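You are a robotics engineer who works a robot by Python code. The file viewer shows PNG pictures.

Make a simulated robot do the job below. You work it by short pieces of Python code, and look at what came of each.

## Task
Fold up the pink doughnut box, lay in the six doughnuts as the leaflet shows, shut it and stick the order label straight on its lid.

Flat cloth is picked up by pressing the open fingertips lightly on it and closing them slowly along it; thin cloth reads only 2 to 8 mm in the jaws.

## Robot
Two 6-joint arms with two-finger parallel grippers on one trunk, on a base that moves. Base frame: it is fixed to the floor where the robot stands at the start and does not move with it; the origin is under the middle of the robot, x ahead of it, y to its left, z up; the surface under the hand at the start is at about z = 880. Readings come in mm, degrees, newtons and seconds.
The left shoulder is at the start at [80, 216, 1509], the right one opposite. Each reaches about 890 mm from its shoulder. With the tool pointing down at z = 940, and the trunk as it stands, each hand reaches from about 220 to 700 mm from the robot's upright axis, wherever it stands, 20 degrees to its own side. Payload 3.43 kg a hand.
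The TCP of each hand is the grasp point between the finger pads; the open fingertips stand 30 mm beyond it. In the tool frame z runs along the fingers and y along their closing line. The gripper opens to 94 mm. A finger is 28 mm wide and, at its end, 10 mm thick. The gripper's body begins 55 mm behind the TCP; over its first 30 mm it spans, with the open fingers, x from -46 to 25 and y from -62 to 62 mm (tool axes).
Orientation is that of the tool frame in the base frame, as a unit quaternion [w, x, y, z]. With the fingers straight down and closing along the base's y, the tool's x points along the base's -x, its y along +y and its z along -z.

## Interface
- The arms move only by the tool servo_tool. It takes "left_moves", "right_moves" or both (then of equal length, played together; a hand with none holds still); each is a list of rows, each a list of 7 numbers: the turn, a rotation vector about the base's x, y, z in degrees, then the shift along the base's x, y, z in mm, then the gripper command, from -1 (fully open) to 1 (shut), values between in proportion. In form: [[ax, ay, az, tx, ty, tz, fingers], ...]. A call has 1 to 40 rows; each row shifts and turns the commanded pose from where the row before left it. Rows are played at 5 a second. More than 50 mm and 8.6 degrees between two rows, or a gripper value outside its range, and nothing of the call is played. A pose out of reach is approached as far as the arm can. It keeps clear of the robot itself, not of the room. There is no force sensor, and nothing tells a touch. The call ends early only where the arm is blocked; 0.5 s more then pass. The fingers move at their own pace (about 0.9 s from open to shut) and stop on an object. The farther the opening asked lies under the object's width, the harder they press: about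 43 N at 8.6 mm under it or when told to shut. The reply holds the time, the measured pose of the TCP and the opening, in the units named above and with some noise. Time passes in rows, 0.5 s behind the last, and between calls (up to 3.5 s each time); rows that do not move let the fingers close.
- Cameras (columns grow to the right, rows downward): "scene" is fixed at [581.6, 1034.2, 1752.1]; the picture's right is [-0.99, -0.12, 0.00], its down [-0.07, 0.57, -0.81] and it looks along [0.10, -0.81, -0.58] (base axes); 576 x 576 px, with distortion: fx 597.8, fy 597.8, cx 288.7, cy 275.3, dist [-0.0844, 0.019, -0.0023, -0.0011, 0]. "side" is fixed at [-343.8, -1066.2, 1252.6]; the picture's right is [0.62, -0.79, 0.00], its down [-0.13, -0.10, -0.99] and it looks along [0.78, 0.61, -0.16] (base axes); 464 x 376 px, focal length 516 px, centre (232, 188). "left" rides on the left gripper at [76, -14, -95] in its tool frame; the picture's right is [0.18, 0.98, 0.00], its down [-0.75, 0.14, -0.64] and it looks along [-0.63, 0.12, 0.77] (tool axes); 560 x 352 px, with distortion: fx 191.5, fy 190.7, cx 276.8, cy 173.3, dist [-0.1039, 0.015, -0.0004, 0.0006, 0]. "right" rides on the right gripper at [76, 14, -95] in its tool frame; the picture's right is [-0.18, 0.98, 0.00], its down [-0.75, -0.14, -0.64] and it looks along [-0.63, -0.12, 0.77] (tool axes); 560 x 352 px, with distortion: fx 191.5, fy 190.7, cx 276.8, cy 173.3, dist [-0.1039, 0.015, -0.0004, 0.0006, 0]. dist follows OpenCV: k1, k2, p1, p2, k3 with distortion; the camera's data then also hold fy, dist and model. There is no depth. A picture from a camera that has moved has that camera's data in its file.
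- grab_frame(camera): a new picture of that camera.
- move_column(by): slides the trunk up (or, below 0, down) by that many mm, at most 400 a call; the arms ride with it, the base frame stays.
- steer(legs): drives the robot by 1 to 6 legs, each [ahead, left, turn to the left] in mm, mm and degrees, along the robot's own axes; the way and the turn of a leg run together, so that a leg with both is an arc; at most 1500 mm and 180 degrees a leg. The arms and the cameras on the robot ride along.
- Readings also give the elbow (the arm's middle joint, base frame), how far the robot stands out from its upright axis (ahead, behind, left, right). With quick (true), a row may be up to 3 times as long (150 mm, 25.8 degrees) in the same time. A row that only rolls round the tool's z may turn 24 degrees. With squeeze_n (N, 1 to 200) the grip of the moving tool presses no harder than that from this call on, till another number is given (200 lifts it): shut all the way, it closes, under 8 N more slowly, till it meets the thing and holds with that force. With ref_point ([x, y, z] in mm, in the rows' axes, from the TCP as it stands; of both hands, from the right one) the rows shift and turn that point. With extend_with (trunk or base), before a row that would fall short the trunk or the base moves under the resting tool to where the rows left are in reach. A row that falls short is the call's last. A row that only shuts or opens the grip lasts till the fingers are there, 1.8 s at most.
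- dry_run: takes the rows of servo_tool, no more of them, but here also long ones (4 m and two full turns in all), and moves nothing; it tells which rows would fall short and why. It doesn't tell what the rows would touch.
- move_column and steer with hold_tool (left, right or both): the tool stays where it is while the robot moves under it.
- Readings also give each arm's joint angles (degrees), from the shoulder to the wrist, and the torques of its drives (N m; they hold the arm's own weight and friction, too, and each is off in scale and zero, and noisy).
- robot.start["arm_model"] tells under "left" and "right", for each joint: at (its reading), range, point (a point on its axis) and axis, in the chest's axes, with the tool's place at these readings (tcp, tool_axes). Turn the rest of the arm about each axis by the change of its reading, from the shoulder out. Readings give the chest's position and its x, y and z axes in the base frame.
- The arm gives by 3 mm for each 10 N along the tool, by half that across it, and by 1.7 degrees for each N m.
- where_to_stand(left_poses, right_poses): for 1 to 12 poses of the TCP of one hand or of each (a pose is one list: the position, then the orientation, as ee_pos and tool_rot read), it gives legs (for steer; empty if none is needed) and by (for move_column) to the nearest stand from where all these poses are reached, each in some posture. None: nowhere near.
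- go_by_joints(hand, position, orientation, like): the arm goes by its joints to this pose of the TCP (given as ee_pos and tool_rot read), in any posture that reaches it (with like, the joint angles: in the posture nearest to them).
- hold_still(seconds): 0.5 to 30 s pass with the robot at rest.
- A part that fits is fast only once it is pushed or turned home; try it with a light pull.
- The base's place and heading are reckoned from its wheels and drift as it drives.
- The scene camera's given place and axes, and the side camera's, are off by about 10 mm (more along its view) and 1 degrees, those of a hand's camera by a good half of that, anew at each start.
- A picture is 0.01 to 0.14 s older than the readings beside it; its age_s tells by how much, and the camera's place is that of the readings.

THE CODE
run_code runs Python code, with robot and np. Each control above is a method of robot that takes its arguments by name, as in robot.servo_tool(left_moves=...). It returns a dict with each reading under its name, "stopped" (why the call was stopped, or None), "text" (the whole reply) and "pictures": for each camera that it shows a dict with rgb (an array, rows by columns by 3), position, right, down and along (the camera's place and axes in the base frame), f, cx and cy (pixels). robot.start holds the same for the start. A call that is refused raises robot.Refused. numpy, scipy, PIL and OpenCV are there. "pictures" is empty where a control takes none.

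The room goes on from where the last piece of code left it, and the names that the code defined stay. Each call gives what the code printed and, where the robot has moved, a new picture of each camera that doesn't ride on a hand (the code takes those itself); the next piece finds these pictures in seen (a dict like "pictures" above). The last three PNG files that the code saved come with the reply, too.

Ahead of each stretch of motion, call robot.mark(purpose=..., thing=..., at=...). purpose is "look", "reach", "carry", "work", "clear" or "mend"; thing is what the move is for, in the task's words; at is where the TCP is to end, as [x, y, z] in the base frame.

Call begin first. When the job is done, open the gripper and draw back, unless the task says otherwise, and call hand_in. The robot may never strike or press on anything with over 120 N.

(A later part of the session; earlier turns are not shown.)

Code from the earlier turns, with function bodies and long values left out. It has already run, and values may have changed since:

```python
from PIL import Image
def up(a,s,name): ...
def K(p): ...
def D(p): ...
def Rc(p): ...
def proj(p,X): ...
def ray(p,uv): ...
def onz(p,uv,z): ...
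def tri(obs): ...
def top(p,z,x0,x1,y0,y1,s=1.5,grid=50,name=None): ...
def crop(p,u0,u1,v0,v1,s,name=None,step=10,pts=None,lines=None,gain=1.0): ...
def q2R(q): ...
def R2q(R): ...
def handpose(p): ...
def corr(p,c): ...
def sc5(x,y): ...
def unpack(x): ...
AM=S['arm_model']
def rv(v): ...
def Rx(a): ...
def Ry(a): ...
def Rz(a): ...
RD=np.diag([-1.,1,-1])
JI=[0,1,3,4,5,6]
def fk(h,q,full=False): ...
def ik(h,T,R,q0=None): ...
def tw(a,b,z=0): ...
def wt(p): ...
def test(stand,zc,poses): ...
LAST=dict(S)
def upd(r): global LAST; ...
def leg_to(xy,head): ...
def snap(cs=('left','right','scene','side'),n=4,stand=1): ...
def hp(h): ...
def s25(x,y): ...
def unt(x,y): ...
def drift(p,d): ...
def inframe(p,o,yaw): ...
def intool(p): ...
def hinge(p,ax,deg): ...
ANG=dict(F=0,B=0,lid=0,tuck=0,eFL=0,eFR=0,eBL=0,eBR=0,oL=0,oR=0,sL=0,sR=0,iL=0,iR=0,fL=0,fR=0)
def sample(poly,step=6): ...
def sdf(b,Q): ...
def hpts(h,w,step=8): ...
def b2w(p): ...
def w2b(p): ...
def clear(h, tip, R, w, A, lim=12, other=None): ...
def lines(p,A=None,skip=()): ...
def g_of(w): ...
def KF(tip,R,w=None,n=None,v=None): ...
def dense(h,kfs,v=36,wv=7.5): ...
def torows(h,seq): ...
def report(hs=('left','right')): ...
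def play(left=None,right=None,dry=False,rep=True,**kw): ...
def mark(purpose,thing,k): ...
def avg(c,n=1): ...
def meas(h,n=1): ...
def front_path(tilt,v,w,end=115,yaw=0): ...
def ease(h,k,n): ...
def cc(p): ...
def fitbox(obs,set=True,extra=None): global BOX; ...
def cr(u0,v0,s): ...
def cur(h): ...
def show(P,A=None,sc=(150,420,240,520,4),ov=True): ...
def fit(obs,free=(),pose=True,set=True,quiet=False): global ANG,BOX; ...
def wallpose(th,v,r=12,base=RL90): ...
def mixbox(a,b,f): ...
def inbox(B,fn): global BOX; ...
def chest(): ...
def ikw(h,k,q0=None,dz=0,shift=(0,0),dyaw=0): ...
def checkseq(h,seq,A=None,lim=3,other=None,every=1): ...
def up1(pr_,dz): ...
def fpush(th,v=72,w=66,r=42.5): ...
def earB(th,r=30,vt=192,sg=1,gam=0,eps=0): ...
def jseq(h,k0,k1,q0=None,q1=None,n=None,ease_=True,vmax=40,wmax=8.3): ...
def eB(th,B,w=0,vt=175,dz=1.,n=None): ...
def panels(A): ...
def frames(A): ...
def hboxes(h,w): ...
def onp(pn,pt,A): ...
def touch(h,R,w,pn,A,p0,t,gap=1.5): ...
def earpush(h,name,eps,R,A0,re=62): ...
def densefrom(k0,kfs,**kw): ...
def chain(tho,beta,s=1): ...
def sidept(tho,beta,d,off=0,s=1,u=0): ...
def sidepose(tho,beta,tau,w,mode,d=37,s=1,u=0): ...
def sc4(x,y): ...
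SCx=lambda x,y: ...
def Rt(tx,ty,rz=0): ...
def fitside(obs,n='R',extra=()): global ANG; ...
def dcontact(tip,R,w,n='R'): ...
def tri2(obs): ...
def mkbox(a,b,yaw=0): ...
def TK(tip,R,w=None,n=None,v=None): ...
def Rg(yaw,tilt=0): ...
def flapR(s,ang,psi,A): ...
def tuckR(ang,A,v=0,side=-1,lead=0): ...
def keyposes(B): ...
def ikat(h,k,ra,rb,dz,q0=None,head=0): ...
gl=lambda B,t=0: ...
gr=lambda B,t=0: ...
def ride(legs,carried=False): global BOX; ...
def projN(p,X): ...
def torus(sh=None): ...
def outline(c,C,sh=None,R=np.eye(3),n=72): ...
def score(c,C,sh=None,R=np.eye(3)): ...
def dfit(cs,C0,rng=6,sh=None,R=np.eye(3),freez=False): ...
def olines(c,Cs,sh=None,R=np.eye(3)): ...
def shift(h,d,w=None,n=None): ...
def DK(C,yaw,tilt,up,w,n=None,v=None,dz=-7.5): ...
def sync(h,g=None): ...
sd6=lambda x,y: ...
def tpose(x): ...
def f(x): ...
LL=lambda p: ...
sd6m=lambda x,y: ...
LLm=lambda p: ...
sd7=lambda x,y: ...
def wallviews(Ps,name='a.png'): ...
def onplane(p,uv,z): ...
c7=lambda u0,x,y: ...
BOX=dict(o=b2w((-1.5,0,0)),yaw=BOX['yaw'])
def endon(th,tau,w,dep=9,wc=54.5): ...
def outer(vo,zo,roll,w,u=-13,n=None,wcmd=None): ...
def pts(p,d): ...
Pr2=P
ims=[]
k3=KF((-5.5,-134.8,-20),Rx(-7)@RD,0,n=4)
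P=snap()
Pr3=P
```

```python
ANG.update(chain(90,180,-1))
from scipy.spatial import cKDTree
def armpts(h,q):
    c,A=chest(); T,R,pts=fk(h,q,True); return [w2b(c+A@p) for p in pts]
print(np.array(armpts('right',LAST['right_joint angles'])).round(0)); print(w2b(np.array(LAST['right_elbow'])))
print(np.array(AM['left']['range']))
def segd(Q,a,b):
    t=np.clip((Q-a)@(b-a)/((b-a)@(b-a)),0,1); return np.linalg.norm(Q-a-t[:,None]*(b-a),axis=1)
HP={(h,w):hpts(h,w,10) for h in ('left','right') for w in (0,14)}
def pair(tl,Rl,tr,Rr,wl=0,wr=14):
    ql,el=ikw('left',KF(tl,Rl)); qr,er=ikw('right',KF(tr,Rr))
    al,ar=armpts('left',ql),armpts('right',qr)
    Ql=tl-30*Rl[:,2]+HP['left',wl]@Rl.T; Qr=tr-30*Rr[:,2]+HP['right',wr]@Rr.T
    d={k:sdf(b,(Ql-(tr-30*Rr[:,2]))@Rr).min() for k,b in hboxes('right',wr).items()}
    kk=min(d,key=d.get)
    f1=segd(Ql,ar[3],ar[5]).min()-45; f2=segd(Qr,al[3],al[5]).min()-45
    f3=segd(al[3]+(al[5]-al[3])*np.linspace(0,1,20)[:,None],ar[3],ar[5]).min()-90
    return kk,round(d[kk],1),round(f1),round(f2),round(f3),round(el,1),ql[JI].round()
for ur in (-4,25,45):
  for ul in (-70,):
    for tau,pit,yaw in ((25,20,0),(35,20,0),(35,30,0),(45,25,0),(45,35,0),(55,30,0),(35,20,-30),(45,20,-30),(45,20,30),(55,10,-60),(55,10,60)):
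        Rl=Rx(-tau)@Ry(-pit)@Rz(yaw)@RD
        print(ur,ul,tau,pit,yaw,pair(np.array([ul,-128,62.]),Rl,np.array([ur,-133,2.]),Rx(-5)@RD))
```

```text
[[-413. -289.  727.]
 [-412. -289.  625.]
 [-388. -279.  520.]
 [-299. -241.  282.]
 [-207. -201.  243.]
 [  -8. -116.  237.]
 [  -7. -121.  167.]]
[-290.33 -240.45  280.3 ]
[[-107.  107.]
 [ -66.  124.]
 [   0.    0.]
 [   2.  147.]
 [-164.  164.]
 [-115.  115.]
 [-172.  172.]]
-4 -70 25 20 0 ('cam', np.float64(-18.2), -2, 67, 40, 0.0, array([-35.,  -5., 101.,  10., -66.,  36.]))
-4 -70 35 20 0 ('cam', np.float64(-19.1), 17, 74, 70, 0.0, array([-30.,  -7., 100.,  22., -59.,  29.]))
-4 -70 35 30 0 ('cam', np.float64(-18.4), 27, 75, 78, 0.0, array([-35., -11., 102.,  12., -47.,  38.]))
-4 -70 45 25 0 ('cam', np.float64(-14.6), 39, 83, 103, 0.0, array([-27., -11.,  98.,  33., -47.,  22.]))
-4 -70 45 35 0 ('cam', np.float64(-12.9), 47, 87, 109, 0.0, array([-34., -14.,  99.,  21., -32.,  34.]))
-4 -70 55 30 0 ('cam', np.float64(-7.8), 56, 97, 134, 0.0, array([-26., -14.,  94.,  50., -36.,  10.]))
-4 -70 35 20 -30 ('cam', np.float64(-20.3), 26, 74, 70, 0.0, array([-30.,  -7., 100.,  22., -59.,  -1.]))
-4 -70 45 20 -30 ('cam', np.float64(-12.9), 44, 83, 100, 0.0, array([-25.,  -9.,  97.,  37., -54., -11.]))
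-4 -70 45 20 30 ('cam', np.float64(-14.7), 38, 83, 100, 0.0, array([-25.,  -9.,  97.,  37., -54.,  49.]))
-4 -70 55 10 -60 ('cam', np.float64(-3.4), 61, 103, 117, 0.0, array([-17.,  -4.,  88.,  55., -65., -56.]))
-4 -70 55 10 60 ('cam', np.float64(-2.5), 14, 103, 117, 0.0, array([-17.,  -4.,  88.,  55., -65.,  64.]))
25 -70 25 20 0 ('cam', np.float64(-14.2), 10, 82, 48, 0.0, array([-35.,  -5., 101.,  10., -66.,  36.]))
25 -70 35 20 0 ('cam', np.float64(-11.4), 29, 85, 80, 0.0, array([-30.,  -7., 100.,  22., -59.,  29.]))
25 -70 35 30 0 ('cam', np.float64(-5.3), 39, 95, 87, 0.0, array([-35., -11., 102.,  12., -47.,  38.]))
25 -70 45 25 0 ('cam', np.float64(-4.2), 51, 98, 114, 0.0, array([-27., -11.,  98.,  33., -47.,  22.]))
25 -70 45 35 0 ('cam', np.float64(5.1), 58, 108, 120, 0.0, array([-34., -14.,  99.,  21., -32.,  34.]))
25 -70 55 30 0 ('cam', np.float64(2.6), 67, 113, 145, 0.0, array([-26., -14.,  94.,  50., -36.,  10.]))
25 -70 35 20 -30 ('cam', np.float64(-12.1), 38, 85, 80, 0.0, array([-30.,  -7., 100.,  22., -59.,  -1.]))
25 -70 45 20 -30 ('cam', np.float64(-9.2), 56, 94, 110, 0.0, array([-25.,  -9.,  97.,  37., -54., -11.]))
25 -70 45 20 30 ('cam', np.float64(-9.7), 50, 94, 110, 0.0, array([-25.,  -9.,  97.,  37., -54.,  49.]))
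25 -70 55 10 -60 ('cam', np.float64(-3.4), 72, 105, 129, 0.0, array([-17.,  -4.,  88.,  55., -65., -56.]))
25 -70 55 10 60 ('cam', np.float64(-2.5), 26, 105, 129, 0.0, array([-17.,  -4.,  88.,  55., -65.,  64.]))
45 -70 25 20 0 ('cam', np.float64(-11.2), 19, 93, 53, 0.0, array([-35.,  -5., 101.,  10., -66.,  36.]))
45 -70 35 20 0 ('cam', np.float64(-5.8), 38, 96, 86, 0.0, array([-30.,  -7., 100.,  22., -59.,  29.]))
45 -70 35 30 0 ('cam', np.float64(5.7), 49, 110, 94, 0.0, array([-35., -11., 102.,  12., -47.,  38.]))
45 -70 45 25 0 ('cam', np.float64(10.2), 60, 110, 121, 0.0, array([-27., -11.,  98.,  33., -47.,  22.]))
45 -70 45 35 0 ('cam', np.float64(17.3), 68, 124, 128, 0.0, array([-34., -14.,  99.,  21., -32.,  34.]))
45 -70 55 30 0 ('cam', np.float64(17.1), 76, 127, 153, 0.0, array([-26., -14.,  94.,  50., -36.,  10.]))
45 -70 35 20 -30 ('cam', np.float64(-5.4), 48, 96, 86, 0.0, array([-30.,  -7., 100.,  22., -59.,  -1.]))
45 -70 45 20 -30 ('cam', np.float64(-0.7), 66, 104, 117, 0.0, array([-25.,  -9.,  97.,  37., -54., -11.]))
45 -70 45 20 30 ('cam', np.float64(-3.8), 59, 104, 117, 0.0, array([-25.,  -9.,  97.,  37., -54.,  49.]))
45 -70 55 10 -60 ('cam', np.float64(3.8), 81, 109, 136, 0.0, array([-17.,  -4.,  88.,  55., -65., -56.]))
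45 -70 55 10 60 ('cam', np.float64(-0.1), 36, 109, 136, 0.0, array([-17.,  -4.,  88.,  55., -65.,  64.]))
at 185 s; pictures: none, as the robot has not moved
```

```python
for ur in (-4,20,40):
  for ul in (-72,):
    for tau,pit,yz in ((0,55,0),(10,55,0),(0,65,0),(0,55,-20),(0,65,-20),(0,55,-35),(0,65,-35),(0,65,-50),(0,75,-50),(0,65,-70),(0,75,-70),(0,75,-90)):
        Rl=Rx(-tau)@Rz(yz)@Ry(-pit)@RD
        tl=np.array([ul,-128,58.])-14*Rl[:,0]
        print(ur,ul,tau,pit,yz,pair(tl,Rl,np.array([ur,-133,2.]),Rx(-5)@RD), clear('left',tl,Rl,0,ANG,lim=4) if ur==-4 else '')
```

```text
-4 -72 0 55 0 ('cam', np.float64(-8.8), 8, 100, 19, 0.0, array([-60.,  -5.,  91., -52., -62.,  74.])) []
-4 -72 10 55 0 ('cam', np.float64(-8.8), 25, 100, 39, 0.0, array([-58.,  -8.,  94., -49., -54.,  80.])) []
-4 -72 0 65 0 ('cam', np.float64(2.8), 41, 118, 51, 0.0, array([-64.,  -6.,  86., -66., -60.,  87.])) []
-4 -72 0 55 -20 ('cam', np.float64(-10.9), 40, 92, 63, 0.0, array([-51., -12.,  98., -37., -41.,  48.])) []
-4 -72 0 65 -20 ('cam', np.float64(-2.3), 64, 108, 94, 0.0, array([-54., -14.,  93., -60., -33.,  70.])) []
-4 -72 0 55 -35 ('cam', np.float64(-12.0), 51, 85, 89, 0.0, array([-41., -14., 100.,  -7., -31.,   8.])) []
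-4 -72 0 65 -35 ('cam', np.float64(-6.1), 69, 101, 120, 0.0, array([-42., -16.,  95., -17., -15.,  19.])) []
-4 -72 0 65 -50 ('cam', np.float64(-4.3), 72, 99, 138, 0.0, array([-29., -15.,  94.,  54., -26., -61.])) []
-4 -72 0 75 -50 ('cam', np.float64(5.9), 89, 117, 168, 0.0, array([ -28.,  -15.,   87.,   94.,  -24., -101.])) [('table', '', -7.7)]
-4 -72 0 65 -70 ('cam', np.float64(-2.2), 68, 107, 142, 0.0, array([-17.,  -8.,  88.,  66., -54., -84.])) []
-4 -72 0 75 -70 ('cam', np.float64(9.1), 85, 125, 171, 0.0, array([ -14.,   -7.,   80.,   84.,  -55., -101.])) [('table', '', -7.7)]
-4 -72 0 75 -90 ('body', np.float64(6.6), 75, 117, 152, 0.0, array([ -10.,    5.,   67.,   78.,  -78., -106.])) [('base', 'cam', -6.1), ('F', 'cam', -18.5), ('F', 'brk', -0.1), ('table', '', -7.7)]
20 -72 0 55 0 ('cam', np.float64(4.7), 18, 124, 30, 0.0, array([-60.,  -5.,  91., -52., -62.,  74.])) 
20 -72 10 55 0 ('cam', np.float64(4.9), 36, 124, 49, 0.0, array([-58.,  -8.,  94., -49., -54.,  80.])) 
20 -72 0 65 0 ('cam', np.float64(12.5), 53, 142, 63, 0.0, array([-64.,  -6.,  86., -66., -60.,  87.])) 
20 -72 0 55 -20 ('cam', np.float64(2.0), 51, 115, 72, 0.0, array([-51., -12.,  98., -37., -41.,  48.])) 
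20 -72 0 65 -20 ('cam', np.float64(8.8), 74, 132, 104, 0.0, array([-54., -14.,  93., -60., -33.,  70.])) 
20 -72 0 55 -35 ('cam', np.float64(-2.6), 61, 105, 98, 0.0, array([-41., -14., 100.,  -7., -31.,   8.])) 
20 -72 0 65 -35 ('cam', np.float64(6.1), 78, 122, 130, 0.0, array([-42., -16.,  95., -17., -15.,  19.])) 
20 -72 0 65 -50 ('cam', np.float64(1.3), 81, 115, 147, 0.0, array([-29., -15.,  94.,  54., -26., -61.])) 
20 -72 0 75 -50 ('cam', np.float64(11.6), 98, 133, 177, 0.0, array([ -28.,  -15.,   87.,   94.,  -24., -101.])) 
20 -72 0 65 -70 ('cam', np.float64(0.6), 77, 113, 151, 0.0, array([-17.,  -8.,  88.,  66., -54., -84.])) 
20 -72 0 75 -70 ('cam', np.float64(11.0), 94, 131, 180, 0.0, array([ -14.,   -7.,   80.,   84.,  -55., -101.])) 
20 -72 0 75 -90 ('body', np.float64(9.6), 84, 125, 160, 0.0, array([ -10.,    5.,   67.,   78.,  -78., -106.])) 
40 -72 0 55 0 ('cam', np.float64(16.4), 28, 143, 41, 0.0, array([-60.,  -5.,  91., -52., -62.,  74.])) 
40 -72 10 55 0 ('cam', np.float64(16.6), 46, 143, 59, 0.0, array([-58.,  -8.,  94., -49., -54.,  80.])) 
40 -72 0 65 0 ('cam', np.float64(20.9), 65, 162, 75, 0.0, array([-64.,  -6.,  86., -66., -60.,  87.])) 
40 -72 0 55 -20 ('cam', np.float64(12.5), 62, 134, 81, 0.0, array([-51., -12.,  98., -37., -41.,  48.])) 
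40 -72 0 65 -20 ('cam', np.float64(18.0), 84, 151, 113, 0.0, array([-54., -14.,  93., -60., -33.,  70.])) 
40 -72 0 55 -35 ('cam', np.float64(9.4), 71, 123, 106, 0.0, array([-41., -14., 100.,  -7., -31.,   8.])) 
40 -72 0 65 -35 ('cam', np.float64(15.4), 88, 140, 138, 0.0, array([-42., -16.,  95., -17., -15.,  19.])) 
40 -72 0 65 -50 ('cam', np.float64(11.8), 91, 130, 155, 0.0, array([-29., -15.,  94.,  54., -26., -61.])) 
40 -72 0 75 -50 ('cam', np.float64(17.3), 108, 147, 186, 0.0, array([ -28.,  -15.,   87.,   94.,  -24., -101.])) 
40 -72 0 65 -70 ('cam', np.float64(4.7), 85, 120, 159, 0.0, array([-17.,  -8.,  88.,  66., -54., -84.])) 
40 -72 0 75 -70 ('cam', np.float64(11.8), 102, 138, 189, 0.0, array([ -14.,   -7.,   80.,   84.,  -55., -101.])) 
40 -72 0 75 -90 ('cam', np.float64(11.6), 92, 134, 168, 0.0, array([ -10.,    5.,   67.,   78.,  -78., -106.]))
at 185 s; pictures: none, as the robot has not moved
```

```python
RP=Rt(-7,50)
for z in (30,23):
    tip=np.array([12,-132,z]); print(z,clear('right',tip,RP,12,ANG,lim=10))
    print(' palm edge',(tip-85*RP[:,2]+25*RP[:,0]).round(1),'low corner',(tip+14*RP[:,0]+6*RP[:,1]).round(1),'cam',(tip-137*RP[:,2]+86*RP[:,0]+16*RP[:,1]).round(1),ikw('right',KF(tip,RP)))
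ka=KF((-4.5,-132.5,3),Rx(-6)@RD,19,n=2); kb=KF((12,-131,31),RP,18,n=7)
r=play(right=[ka,kb,KF((12,-132,-4),RP,0,n=5)],dry=True)
```

```text
30 [('eFR', 'fing+', 8.9), ('eFR', 'tip-', -1.1), ('eFR', 'fing-', -2.8), ('eBR', 'tip-', -1.2), ('oR', 'tip+', 5.8), ('oR', 'fing+', 5.8), ('oR', 'tip-', 2.2), ('oR', 'fing-', -0.0), ('sR', 'tip+', 3.4), ('sR', 'fing+', 1.2), ('sR', 'tip-', 2.2), ('sR', 'fing-', -0.0), ('iR', 'tip+', -0.5), ('iR', 'fing+', -0.7), ('iR', 'tip-', 8.6), ('iR', 'fing-', 6.4)]
 palm edge [ -69.2 -127.7   65.2] low corner [   3.  -127.4   18.6] cam [-148.2 -113.4   50.1] (array([-33.92,  -7.56,   0.  ,  89.15, -42.78, -48.78,  52.01]), 4.7856150440490276e-05)
23 [('eFR', 'fing+', 8.8), ('eFR', 'tip-', -1.1), ('eFR', 'fing-', -3.9), ('eFR', 'car-', 5.7), ('eFR', 'body', 6.9), ('eBR', 'tip-', -1.2), ('eBR', 'fing-', 9.7), ('oR', 'tip+', 5.9), ('oR', 'fing+', 6.1), ('oR', 'tip-', 1.9), ('oR', 'fing-', -0.9), ('oR', 'car-', 4.4), ('oR', 'body', 5.6), ('sR', 'tip+', 5.1), ('sR', 'fing+', 2.0), ('sR', 'car+', 5.4), ('sR', 'tip-', 2.4), ('sR', 'fing-', -0.9), ('sR', 'car-', 4.4), ('sR', 'body', 4.8), ('iR', 'tip+', -0.5), ('iR', 'fing+', -0.3), ('iR', 'car+', 5.4), ('iR', 'tip-', 8.1), ('iR', 'fing-', 5.6), ('iR', 'car-', 8.5), ('iR', 'body', 5.2), ('table', '', 4.9)]
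 palm edge [ -69.2 -127.7   58.2] low corner [   3.  -127.4   11.6] cam [-148.2 -113.4   43.1] (array([-33.92,  -7.26,   0.  ,  87.55, -43.57, -47.84,  53.2 ]), 5.002371299240033e-05)
14 rows; every row is in reach
at 185 s; pictures: scene, side
```

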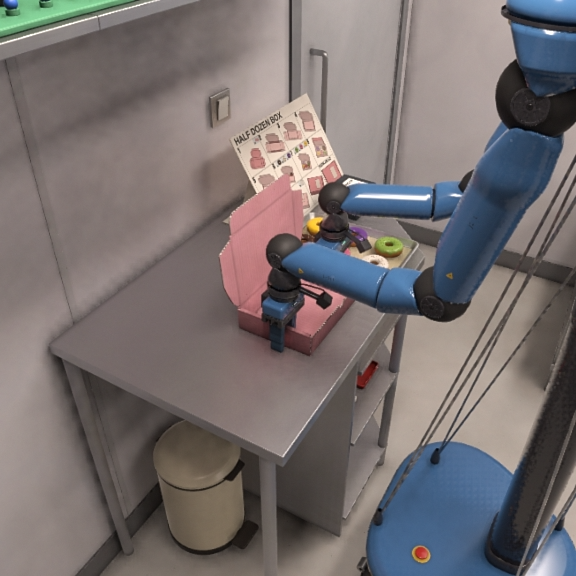

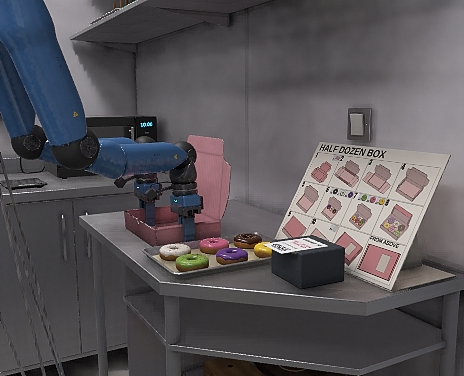

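```python
ka=KF((-4.5,-133,0),Rx(-6)@RD,22,n=3)
play(right=[ka]); P=snap()
Image.fromarray(np.hstack([crop(p['right'],195,305,0,140,8,step=10,gain=1.4) for p in (Pr3,P)])).save('a.png')
```

```text
t 185.7 chest z 1506.4
left tip(box) [-25.64 134.89   1.82] meas-cmd [ 0.39 -0.28  9.83] rot [-0.78 -0.23 -0.01] w 34.0 q [ -4.   6.  84.  -1. -91.   3.]
right tip(box) [  -3.81 -131.49    2.39] meas-cmd [0.61 1.43 2.39] rot [ 0.15 -0.16 -0.03] w 22.0 q [-22.  14.  75.  -5. -91.  24.]
at 186 s; pictures: scene, side, a.png
```

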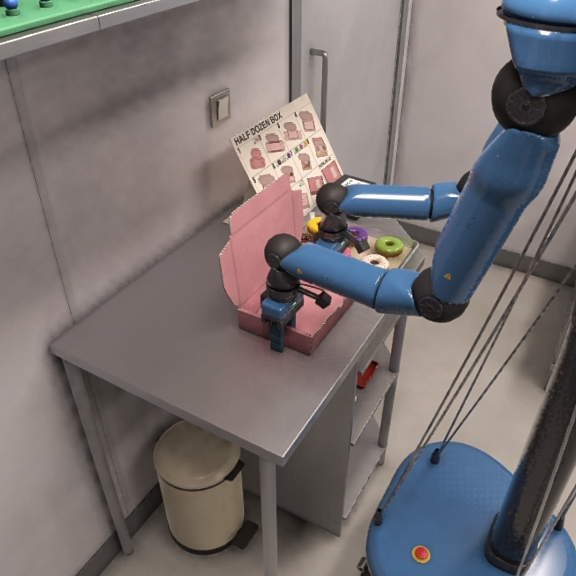

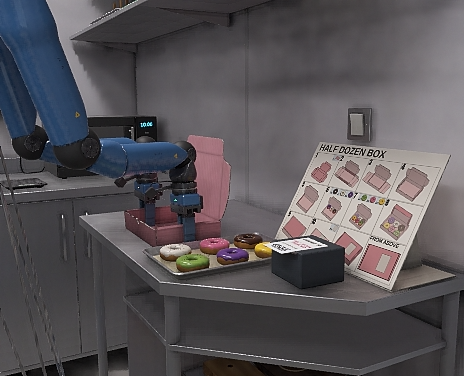

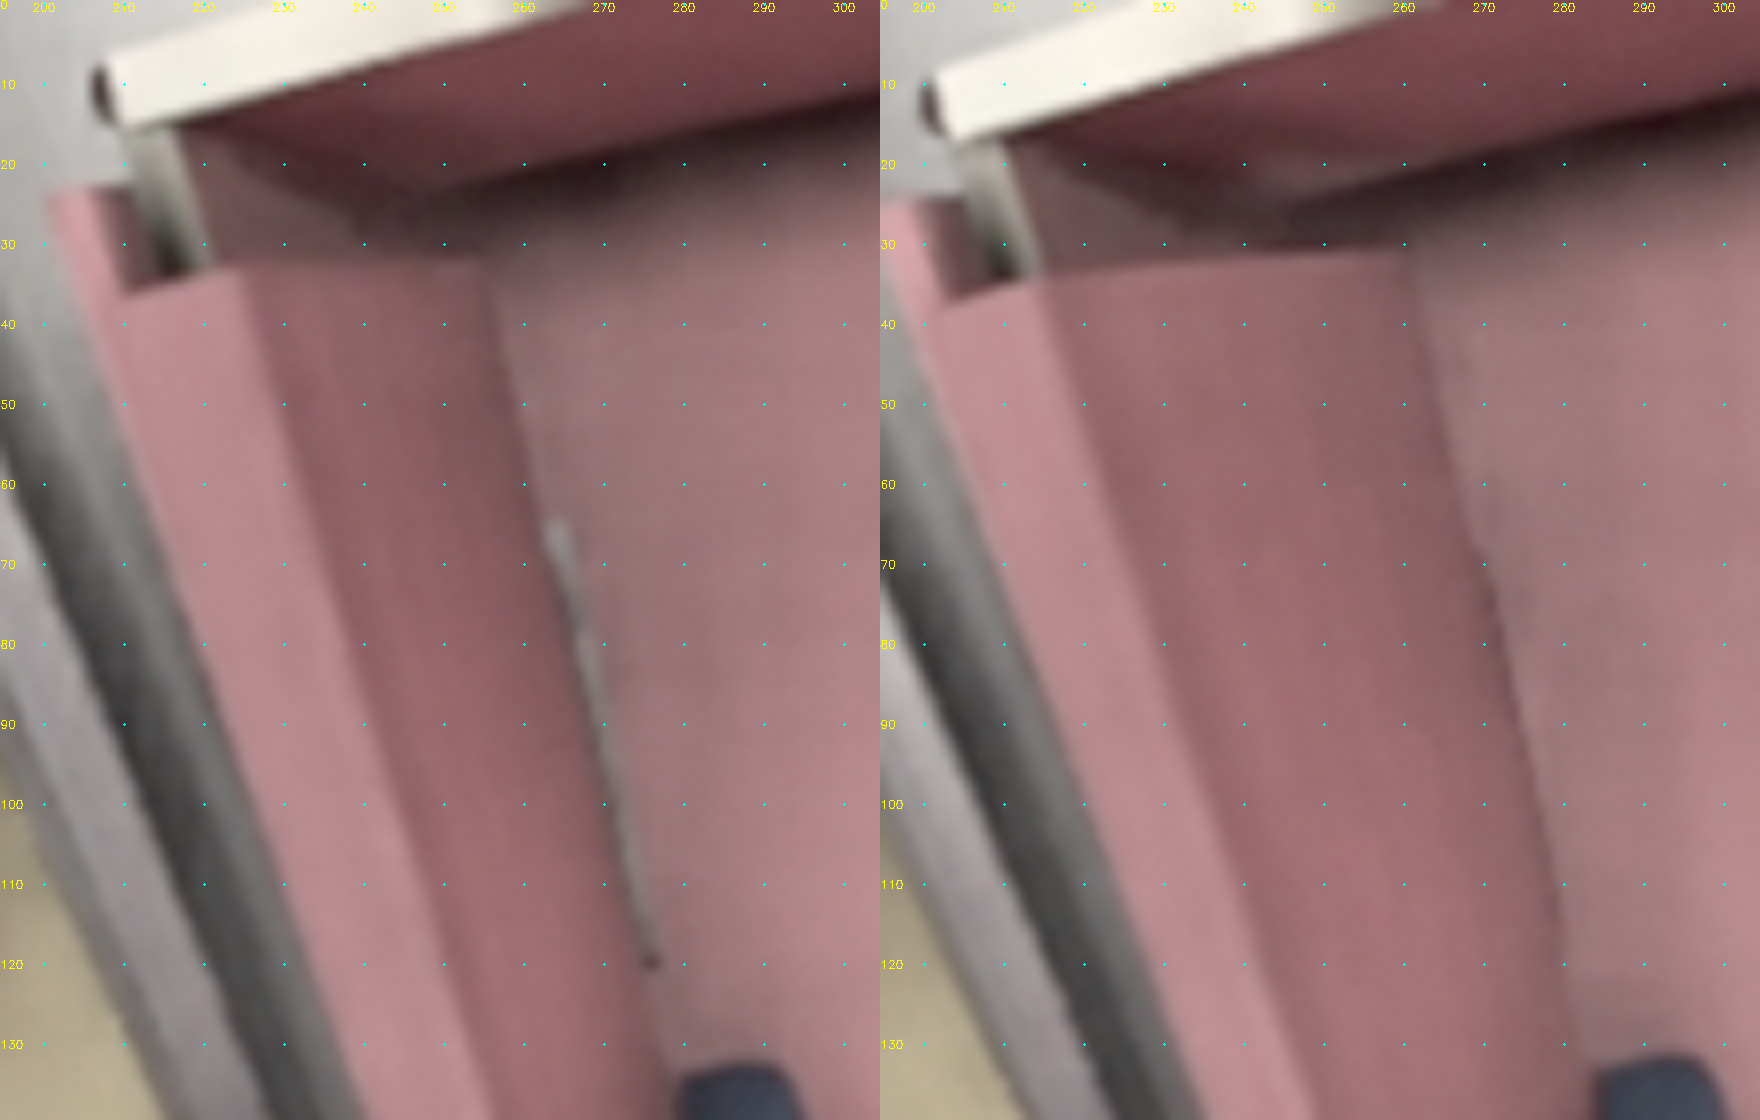

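```python
def PK(p,zl,u,v,w,n): return KF((u,v,zl+14*np.sin(np.radians(p))),Rt(-7,p),w,n=n)
ks=[PK(14,6,1,-132.5,21,2),PK(30,8,7,-132,20,3),PK(46,9,12,-132,18,3)]
mark('mend','right side wall of the doughnut box',ks[-1])
play(right=ks,squeeze_n=200,rep=False)
play(right=[PK(46,9,12,-133.5,0,2)],squeeze_n=11)
P=snap(); Pr4=P
crop(P['right'],0,560,0,352,2.5,'a.png',step=0,gain=1.3)
crop(P['side'],110,250,180,270,10,'b.png',step=0,gain=1.3)
crop(P['left'],0,560,0,352,2.5,'c.png',step=0,gain=1.3)
```

```text
t 188.8 chest z 1506.5
left tip(box) [-25.49 134.8    1.82] meas-cmd [ 0.55 -0.4   9.83] rot [-0.72 -0.22 -0.14] w 33.9 q [ -4.   6.  84.  -1. -91.   3.]
right tip(box) [  12.4  -131.71   20.06] meas-cmd [0.37 1.26 1.02] rot [0.72 0.   0.73] w 16.0 q [-32.  -7.  90. -37. -50.  47.]
at 189 s; pictures: scene, side, a.png, b.png, c.png
```

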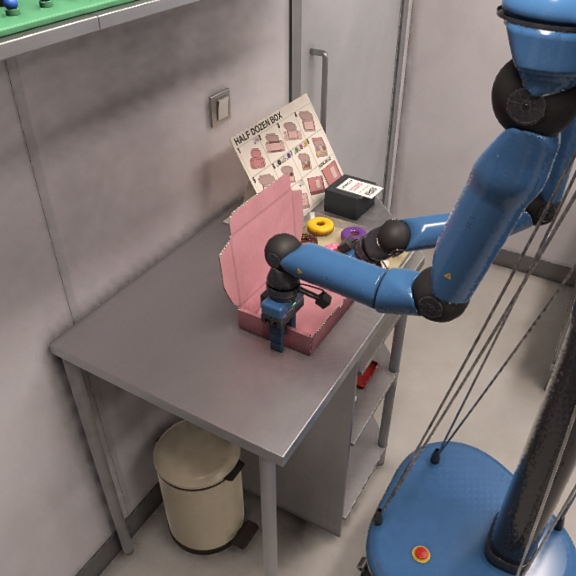

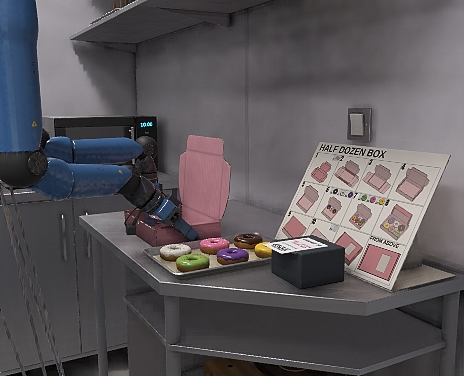

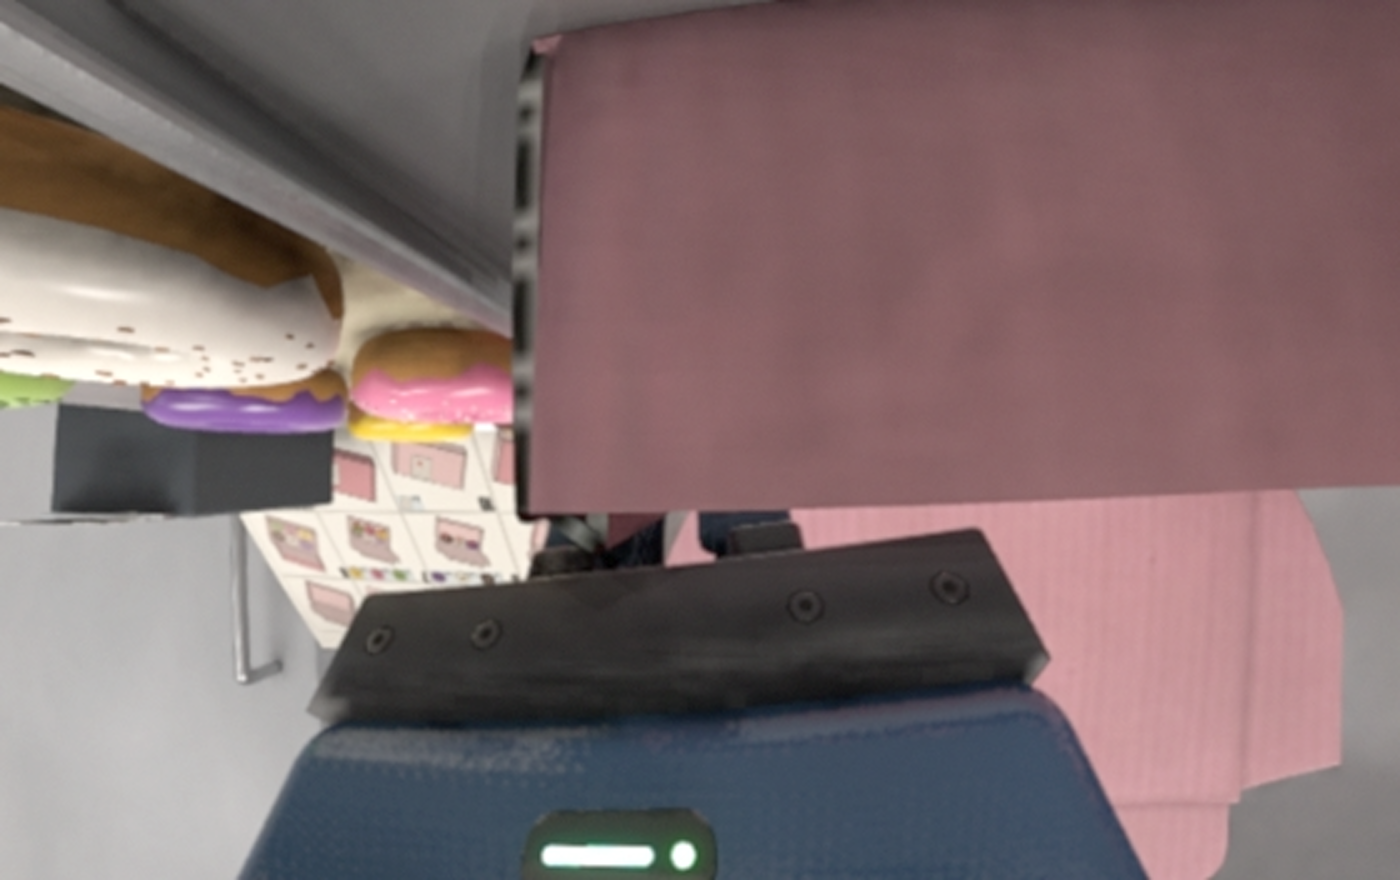

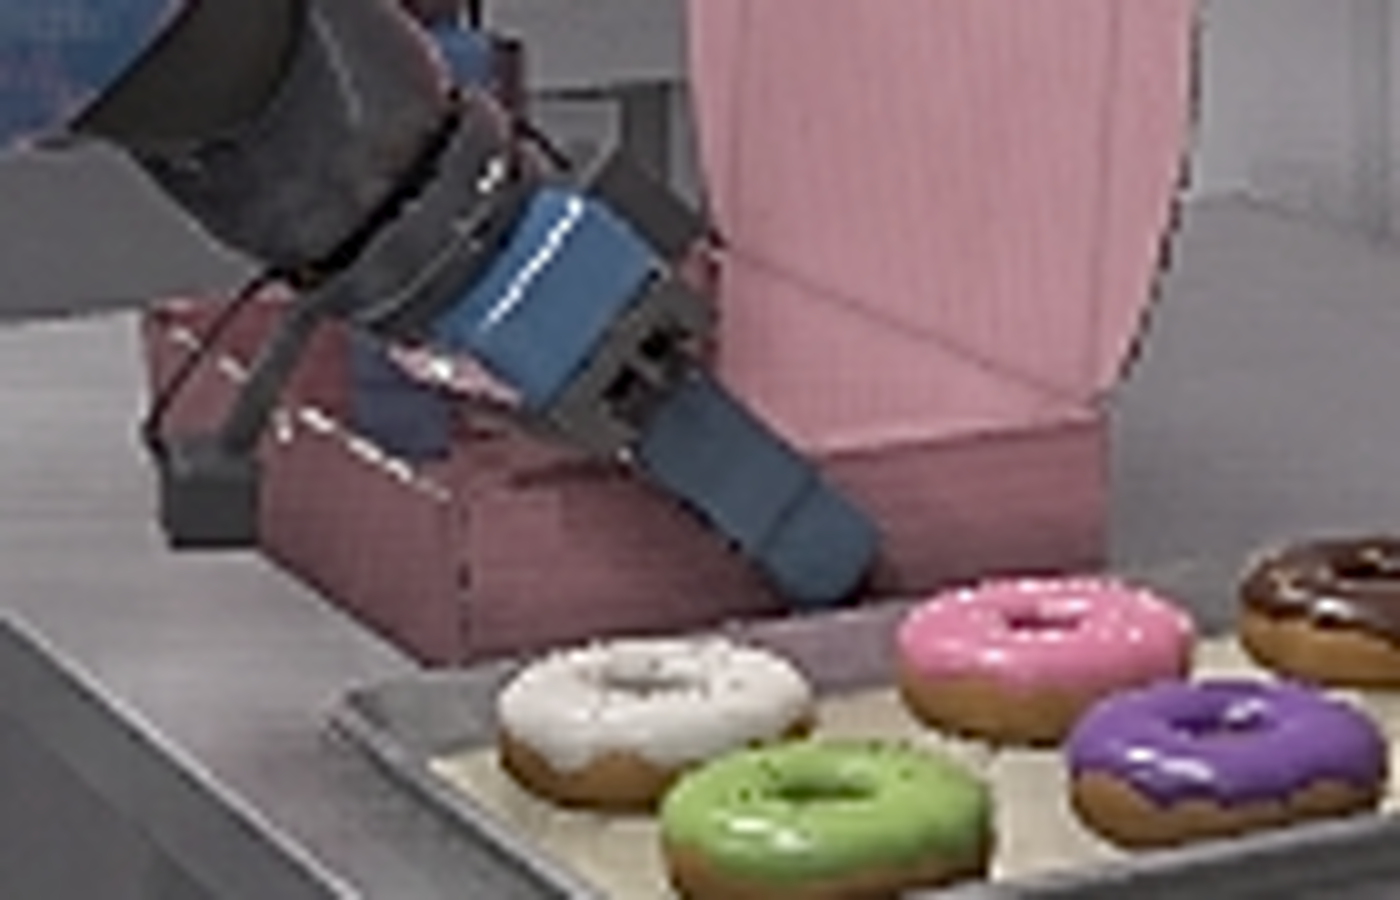

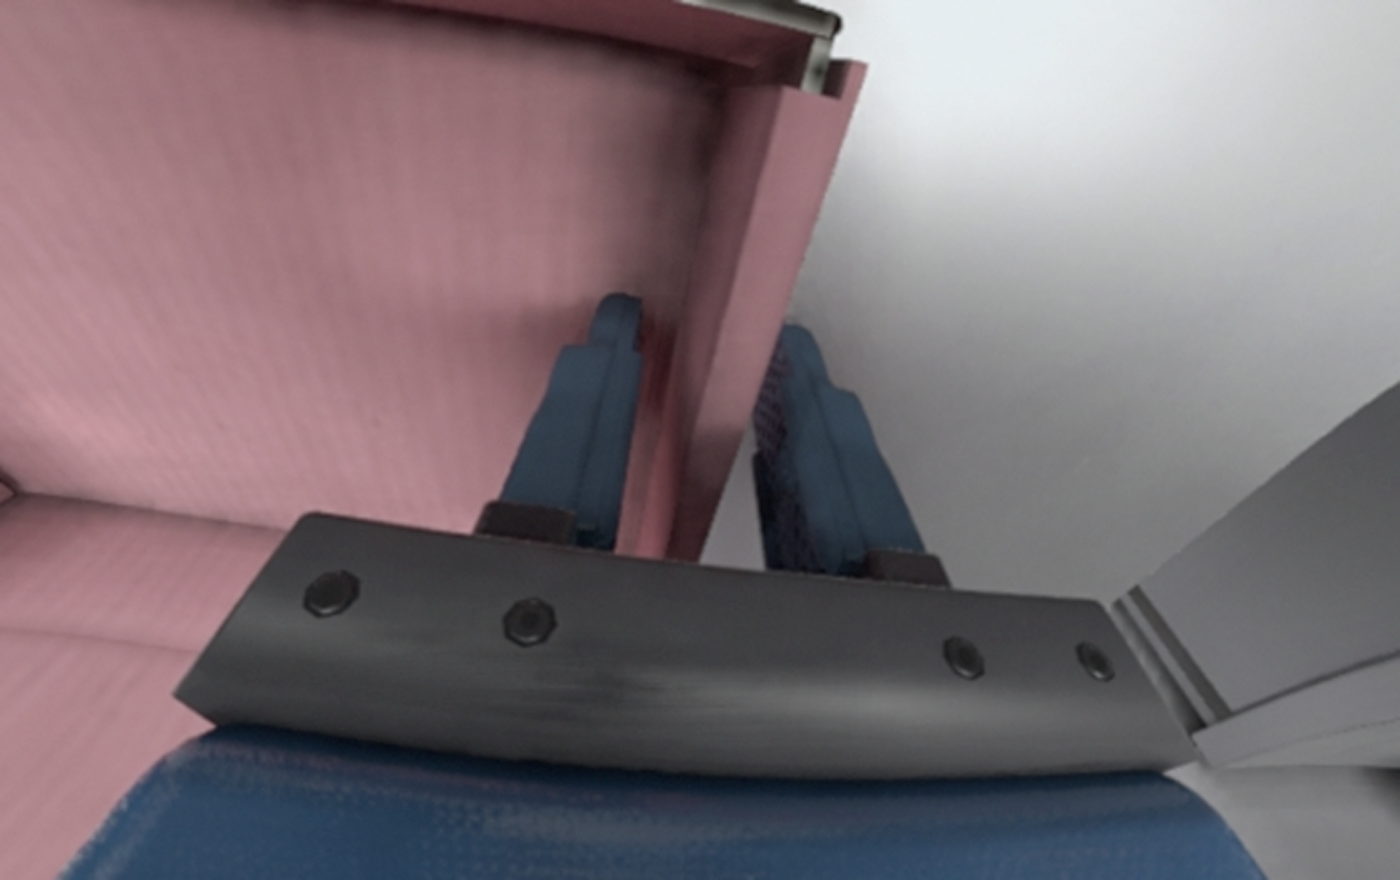

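```python
k=KF((12,-134,0),Rt(-7,50),0,n=5)
play(right=[k]); P=snap(); Pr5=P
Image.fromarray(np.vstack([crop(p['right'],200,320,185,245,12,step=10,gain=2.0) for p in (Pr4,P)])).save('a.png')
crop(P['side'],110,250,180,270,10,'b.png',step=0,gain=1.3)
```

```text
t 190.4 chest z 1506.7
left tip(box) [-25.   134.5    2.29] meas-cmd [ 0.93 -0.81 10.29] rot [-0.5  -0.44 -0.14] w 33.9 q [ -4.   6.  84.  -1. -90.   3.]
right tip(box) [  13.56 -131.31   14.44] meas-cmd [ 2.17  2.08 15.22] rot [1.2  1.86 0.52] w 16.4 q [-33.  -7.  87. -40. -47.  51.]
at 190 s; pictures: scene, side, a.png, b.png
```

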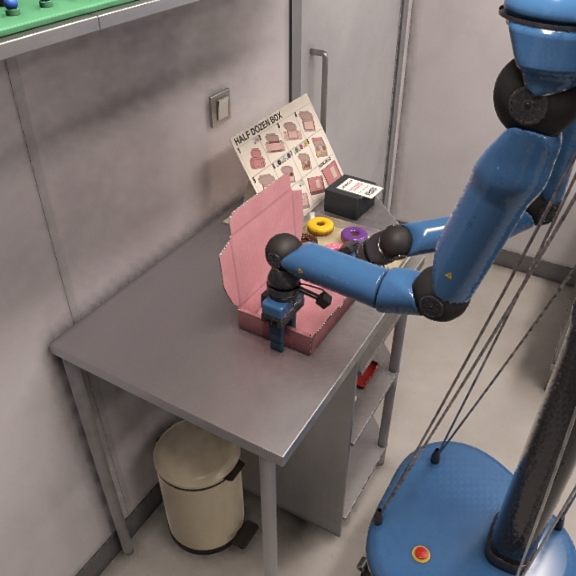

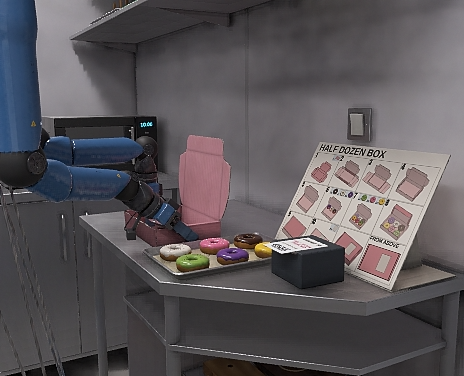

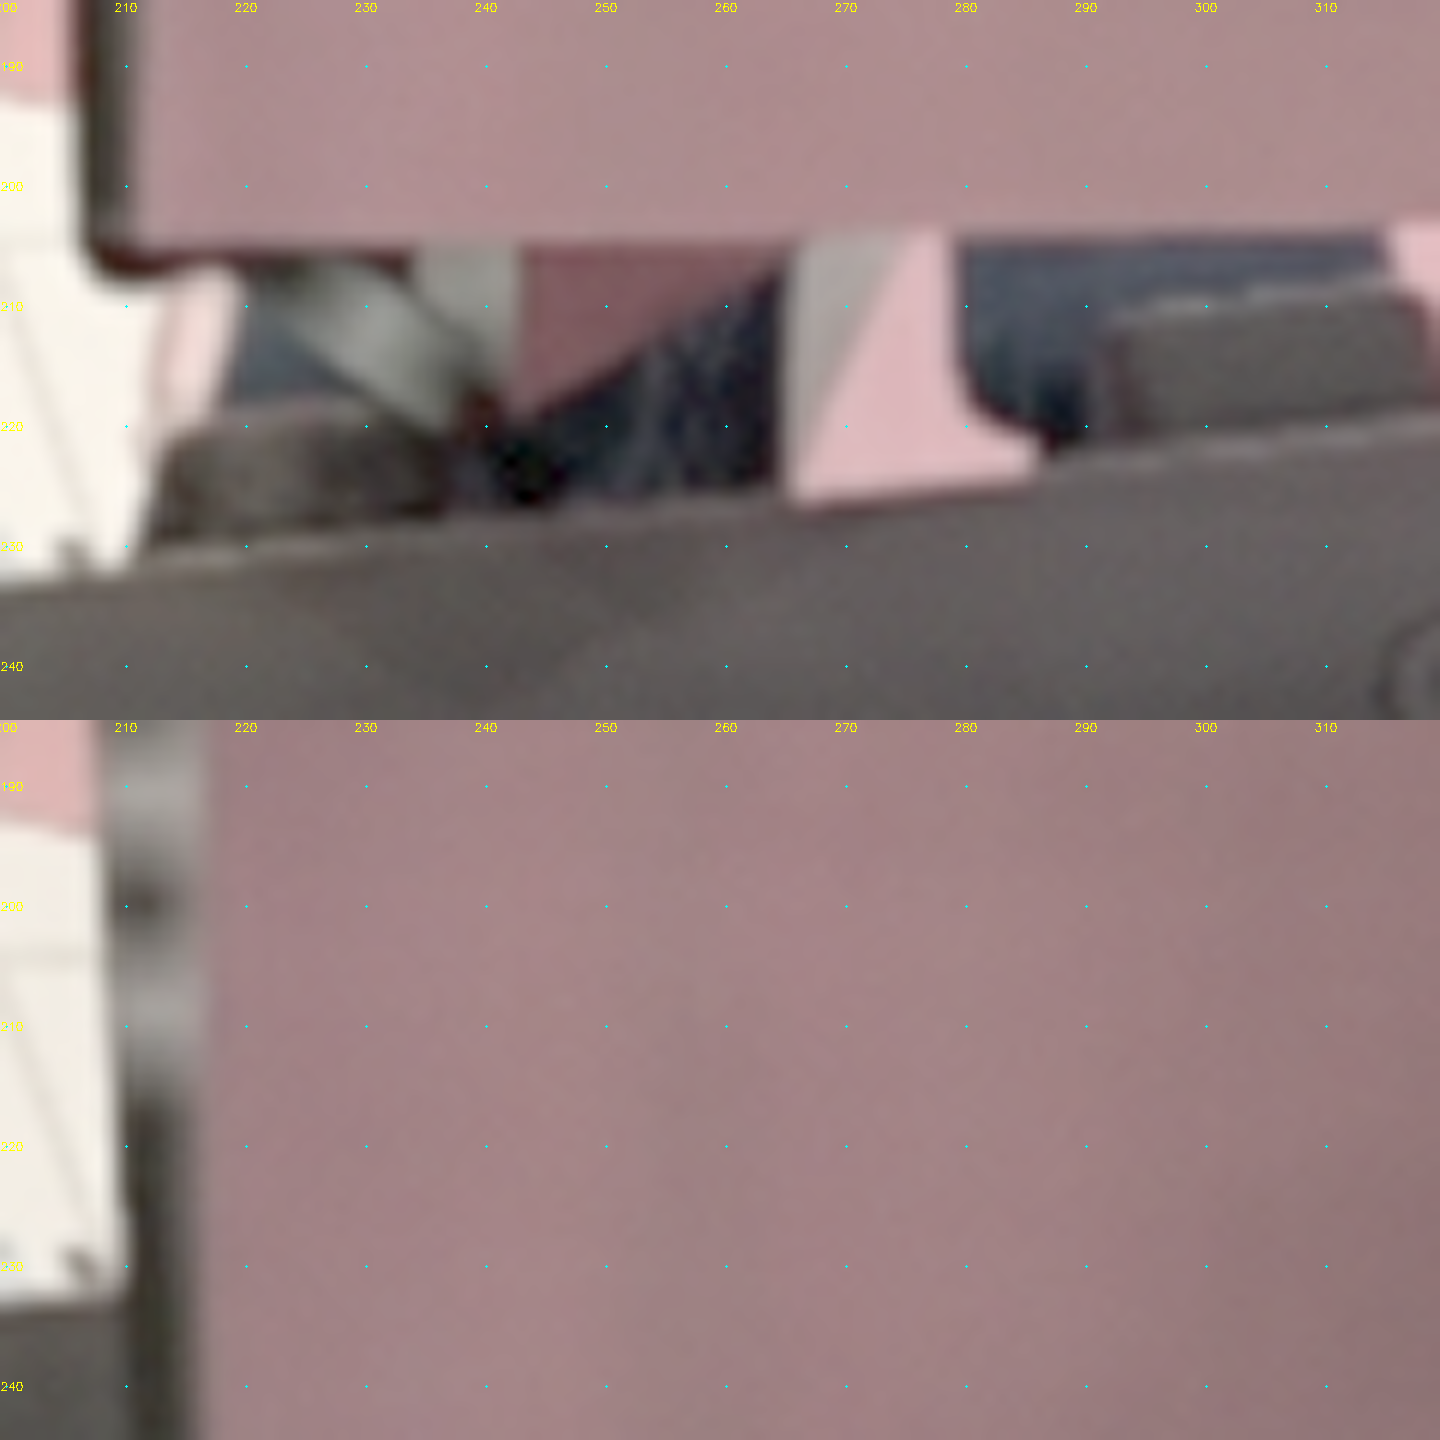

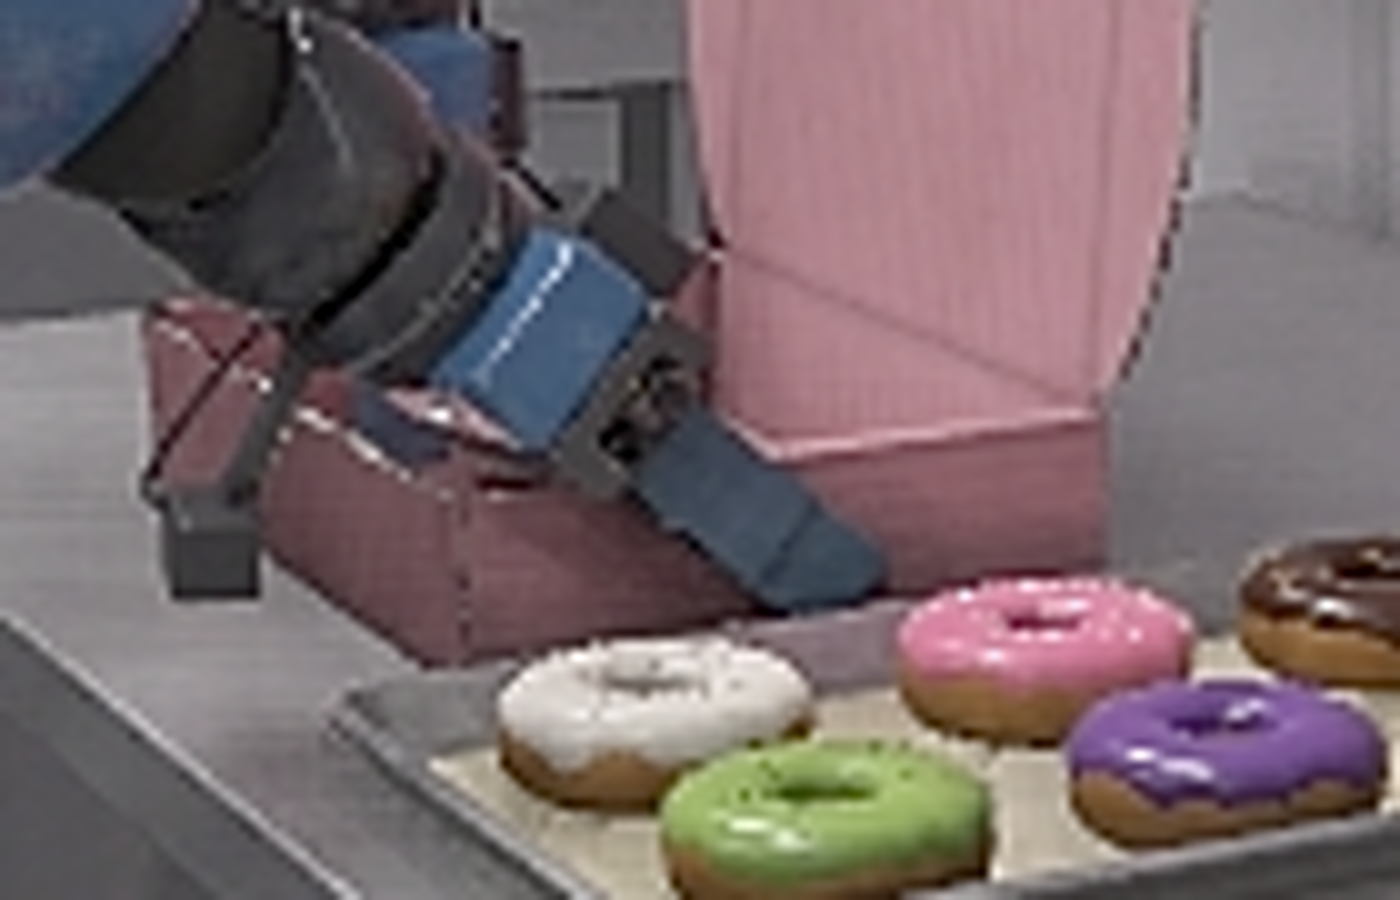

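```python
k=KF((12,-134,-5),Rt(-7,53),0,n=3)
play(right=[k])
def palm():
    T,R=meas('right'); t=w2b(T+30*R[:,2]); Rb=Rz(-BOX['yaw'])@R
    print('palm edge',(t-85*Rb[:,2]+25*Rb[:,0]+[0,0,2.4]).round(1))
palm()
play(right=[KF((12,-132,-2),Rt(-7,53),30,n=2)]); palm()
P=snap(); crop(P['side'],110,250,180,270,10,'b.png',step=0,gain=1.3); crop(P['right'],0,560,0,352,2.5,'a.png',step=0,gain=1.3)
```

```text
t 191.5 chest z 1506.5
left tip(box) [-24.17 134.94   2.08] meas-cmd [ 1.64 -0.38 10.08] rot [-0.48 -0.65 -0.14] w 33.9 q [ -4.   6.  84.  -1. -90.   3.]
right tip(box) [  14.77 -131.91   16.99] meas-cmd [ 3.4   1.53 22.85] rot [1.68 1.95 0.07] w 16.3 q [-33.  -8.  86. -44. -45.  55.]
palm edge [ -67.1 -129.2   53.2]
t 192.4 chest z 1507.1
left tip(box) [-24.17 135.07   2.06] meas-cmd [ 1.7  -0.29 10.07] rot [-0.43 -0.55 -0.13] w 33.9 q [ -4.   6.  84.  -2. -90.   3.]
right tip(box) [  15.68 -130.33   18.07] meas-cmd [ 4.19  0.77 20.82] rot [1.92 1.66 0.68] w 29.4 q [-33.  -8.  87. -44. -44.  55.]
palm edge [ -66.3 -128.6   53.9]
at 192 s; pictures: scene, side, b.png, a.png
```

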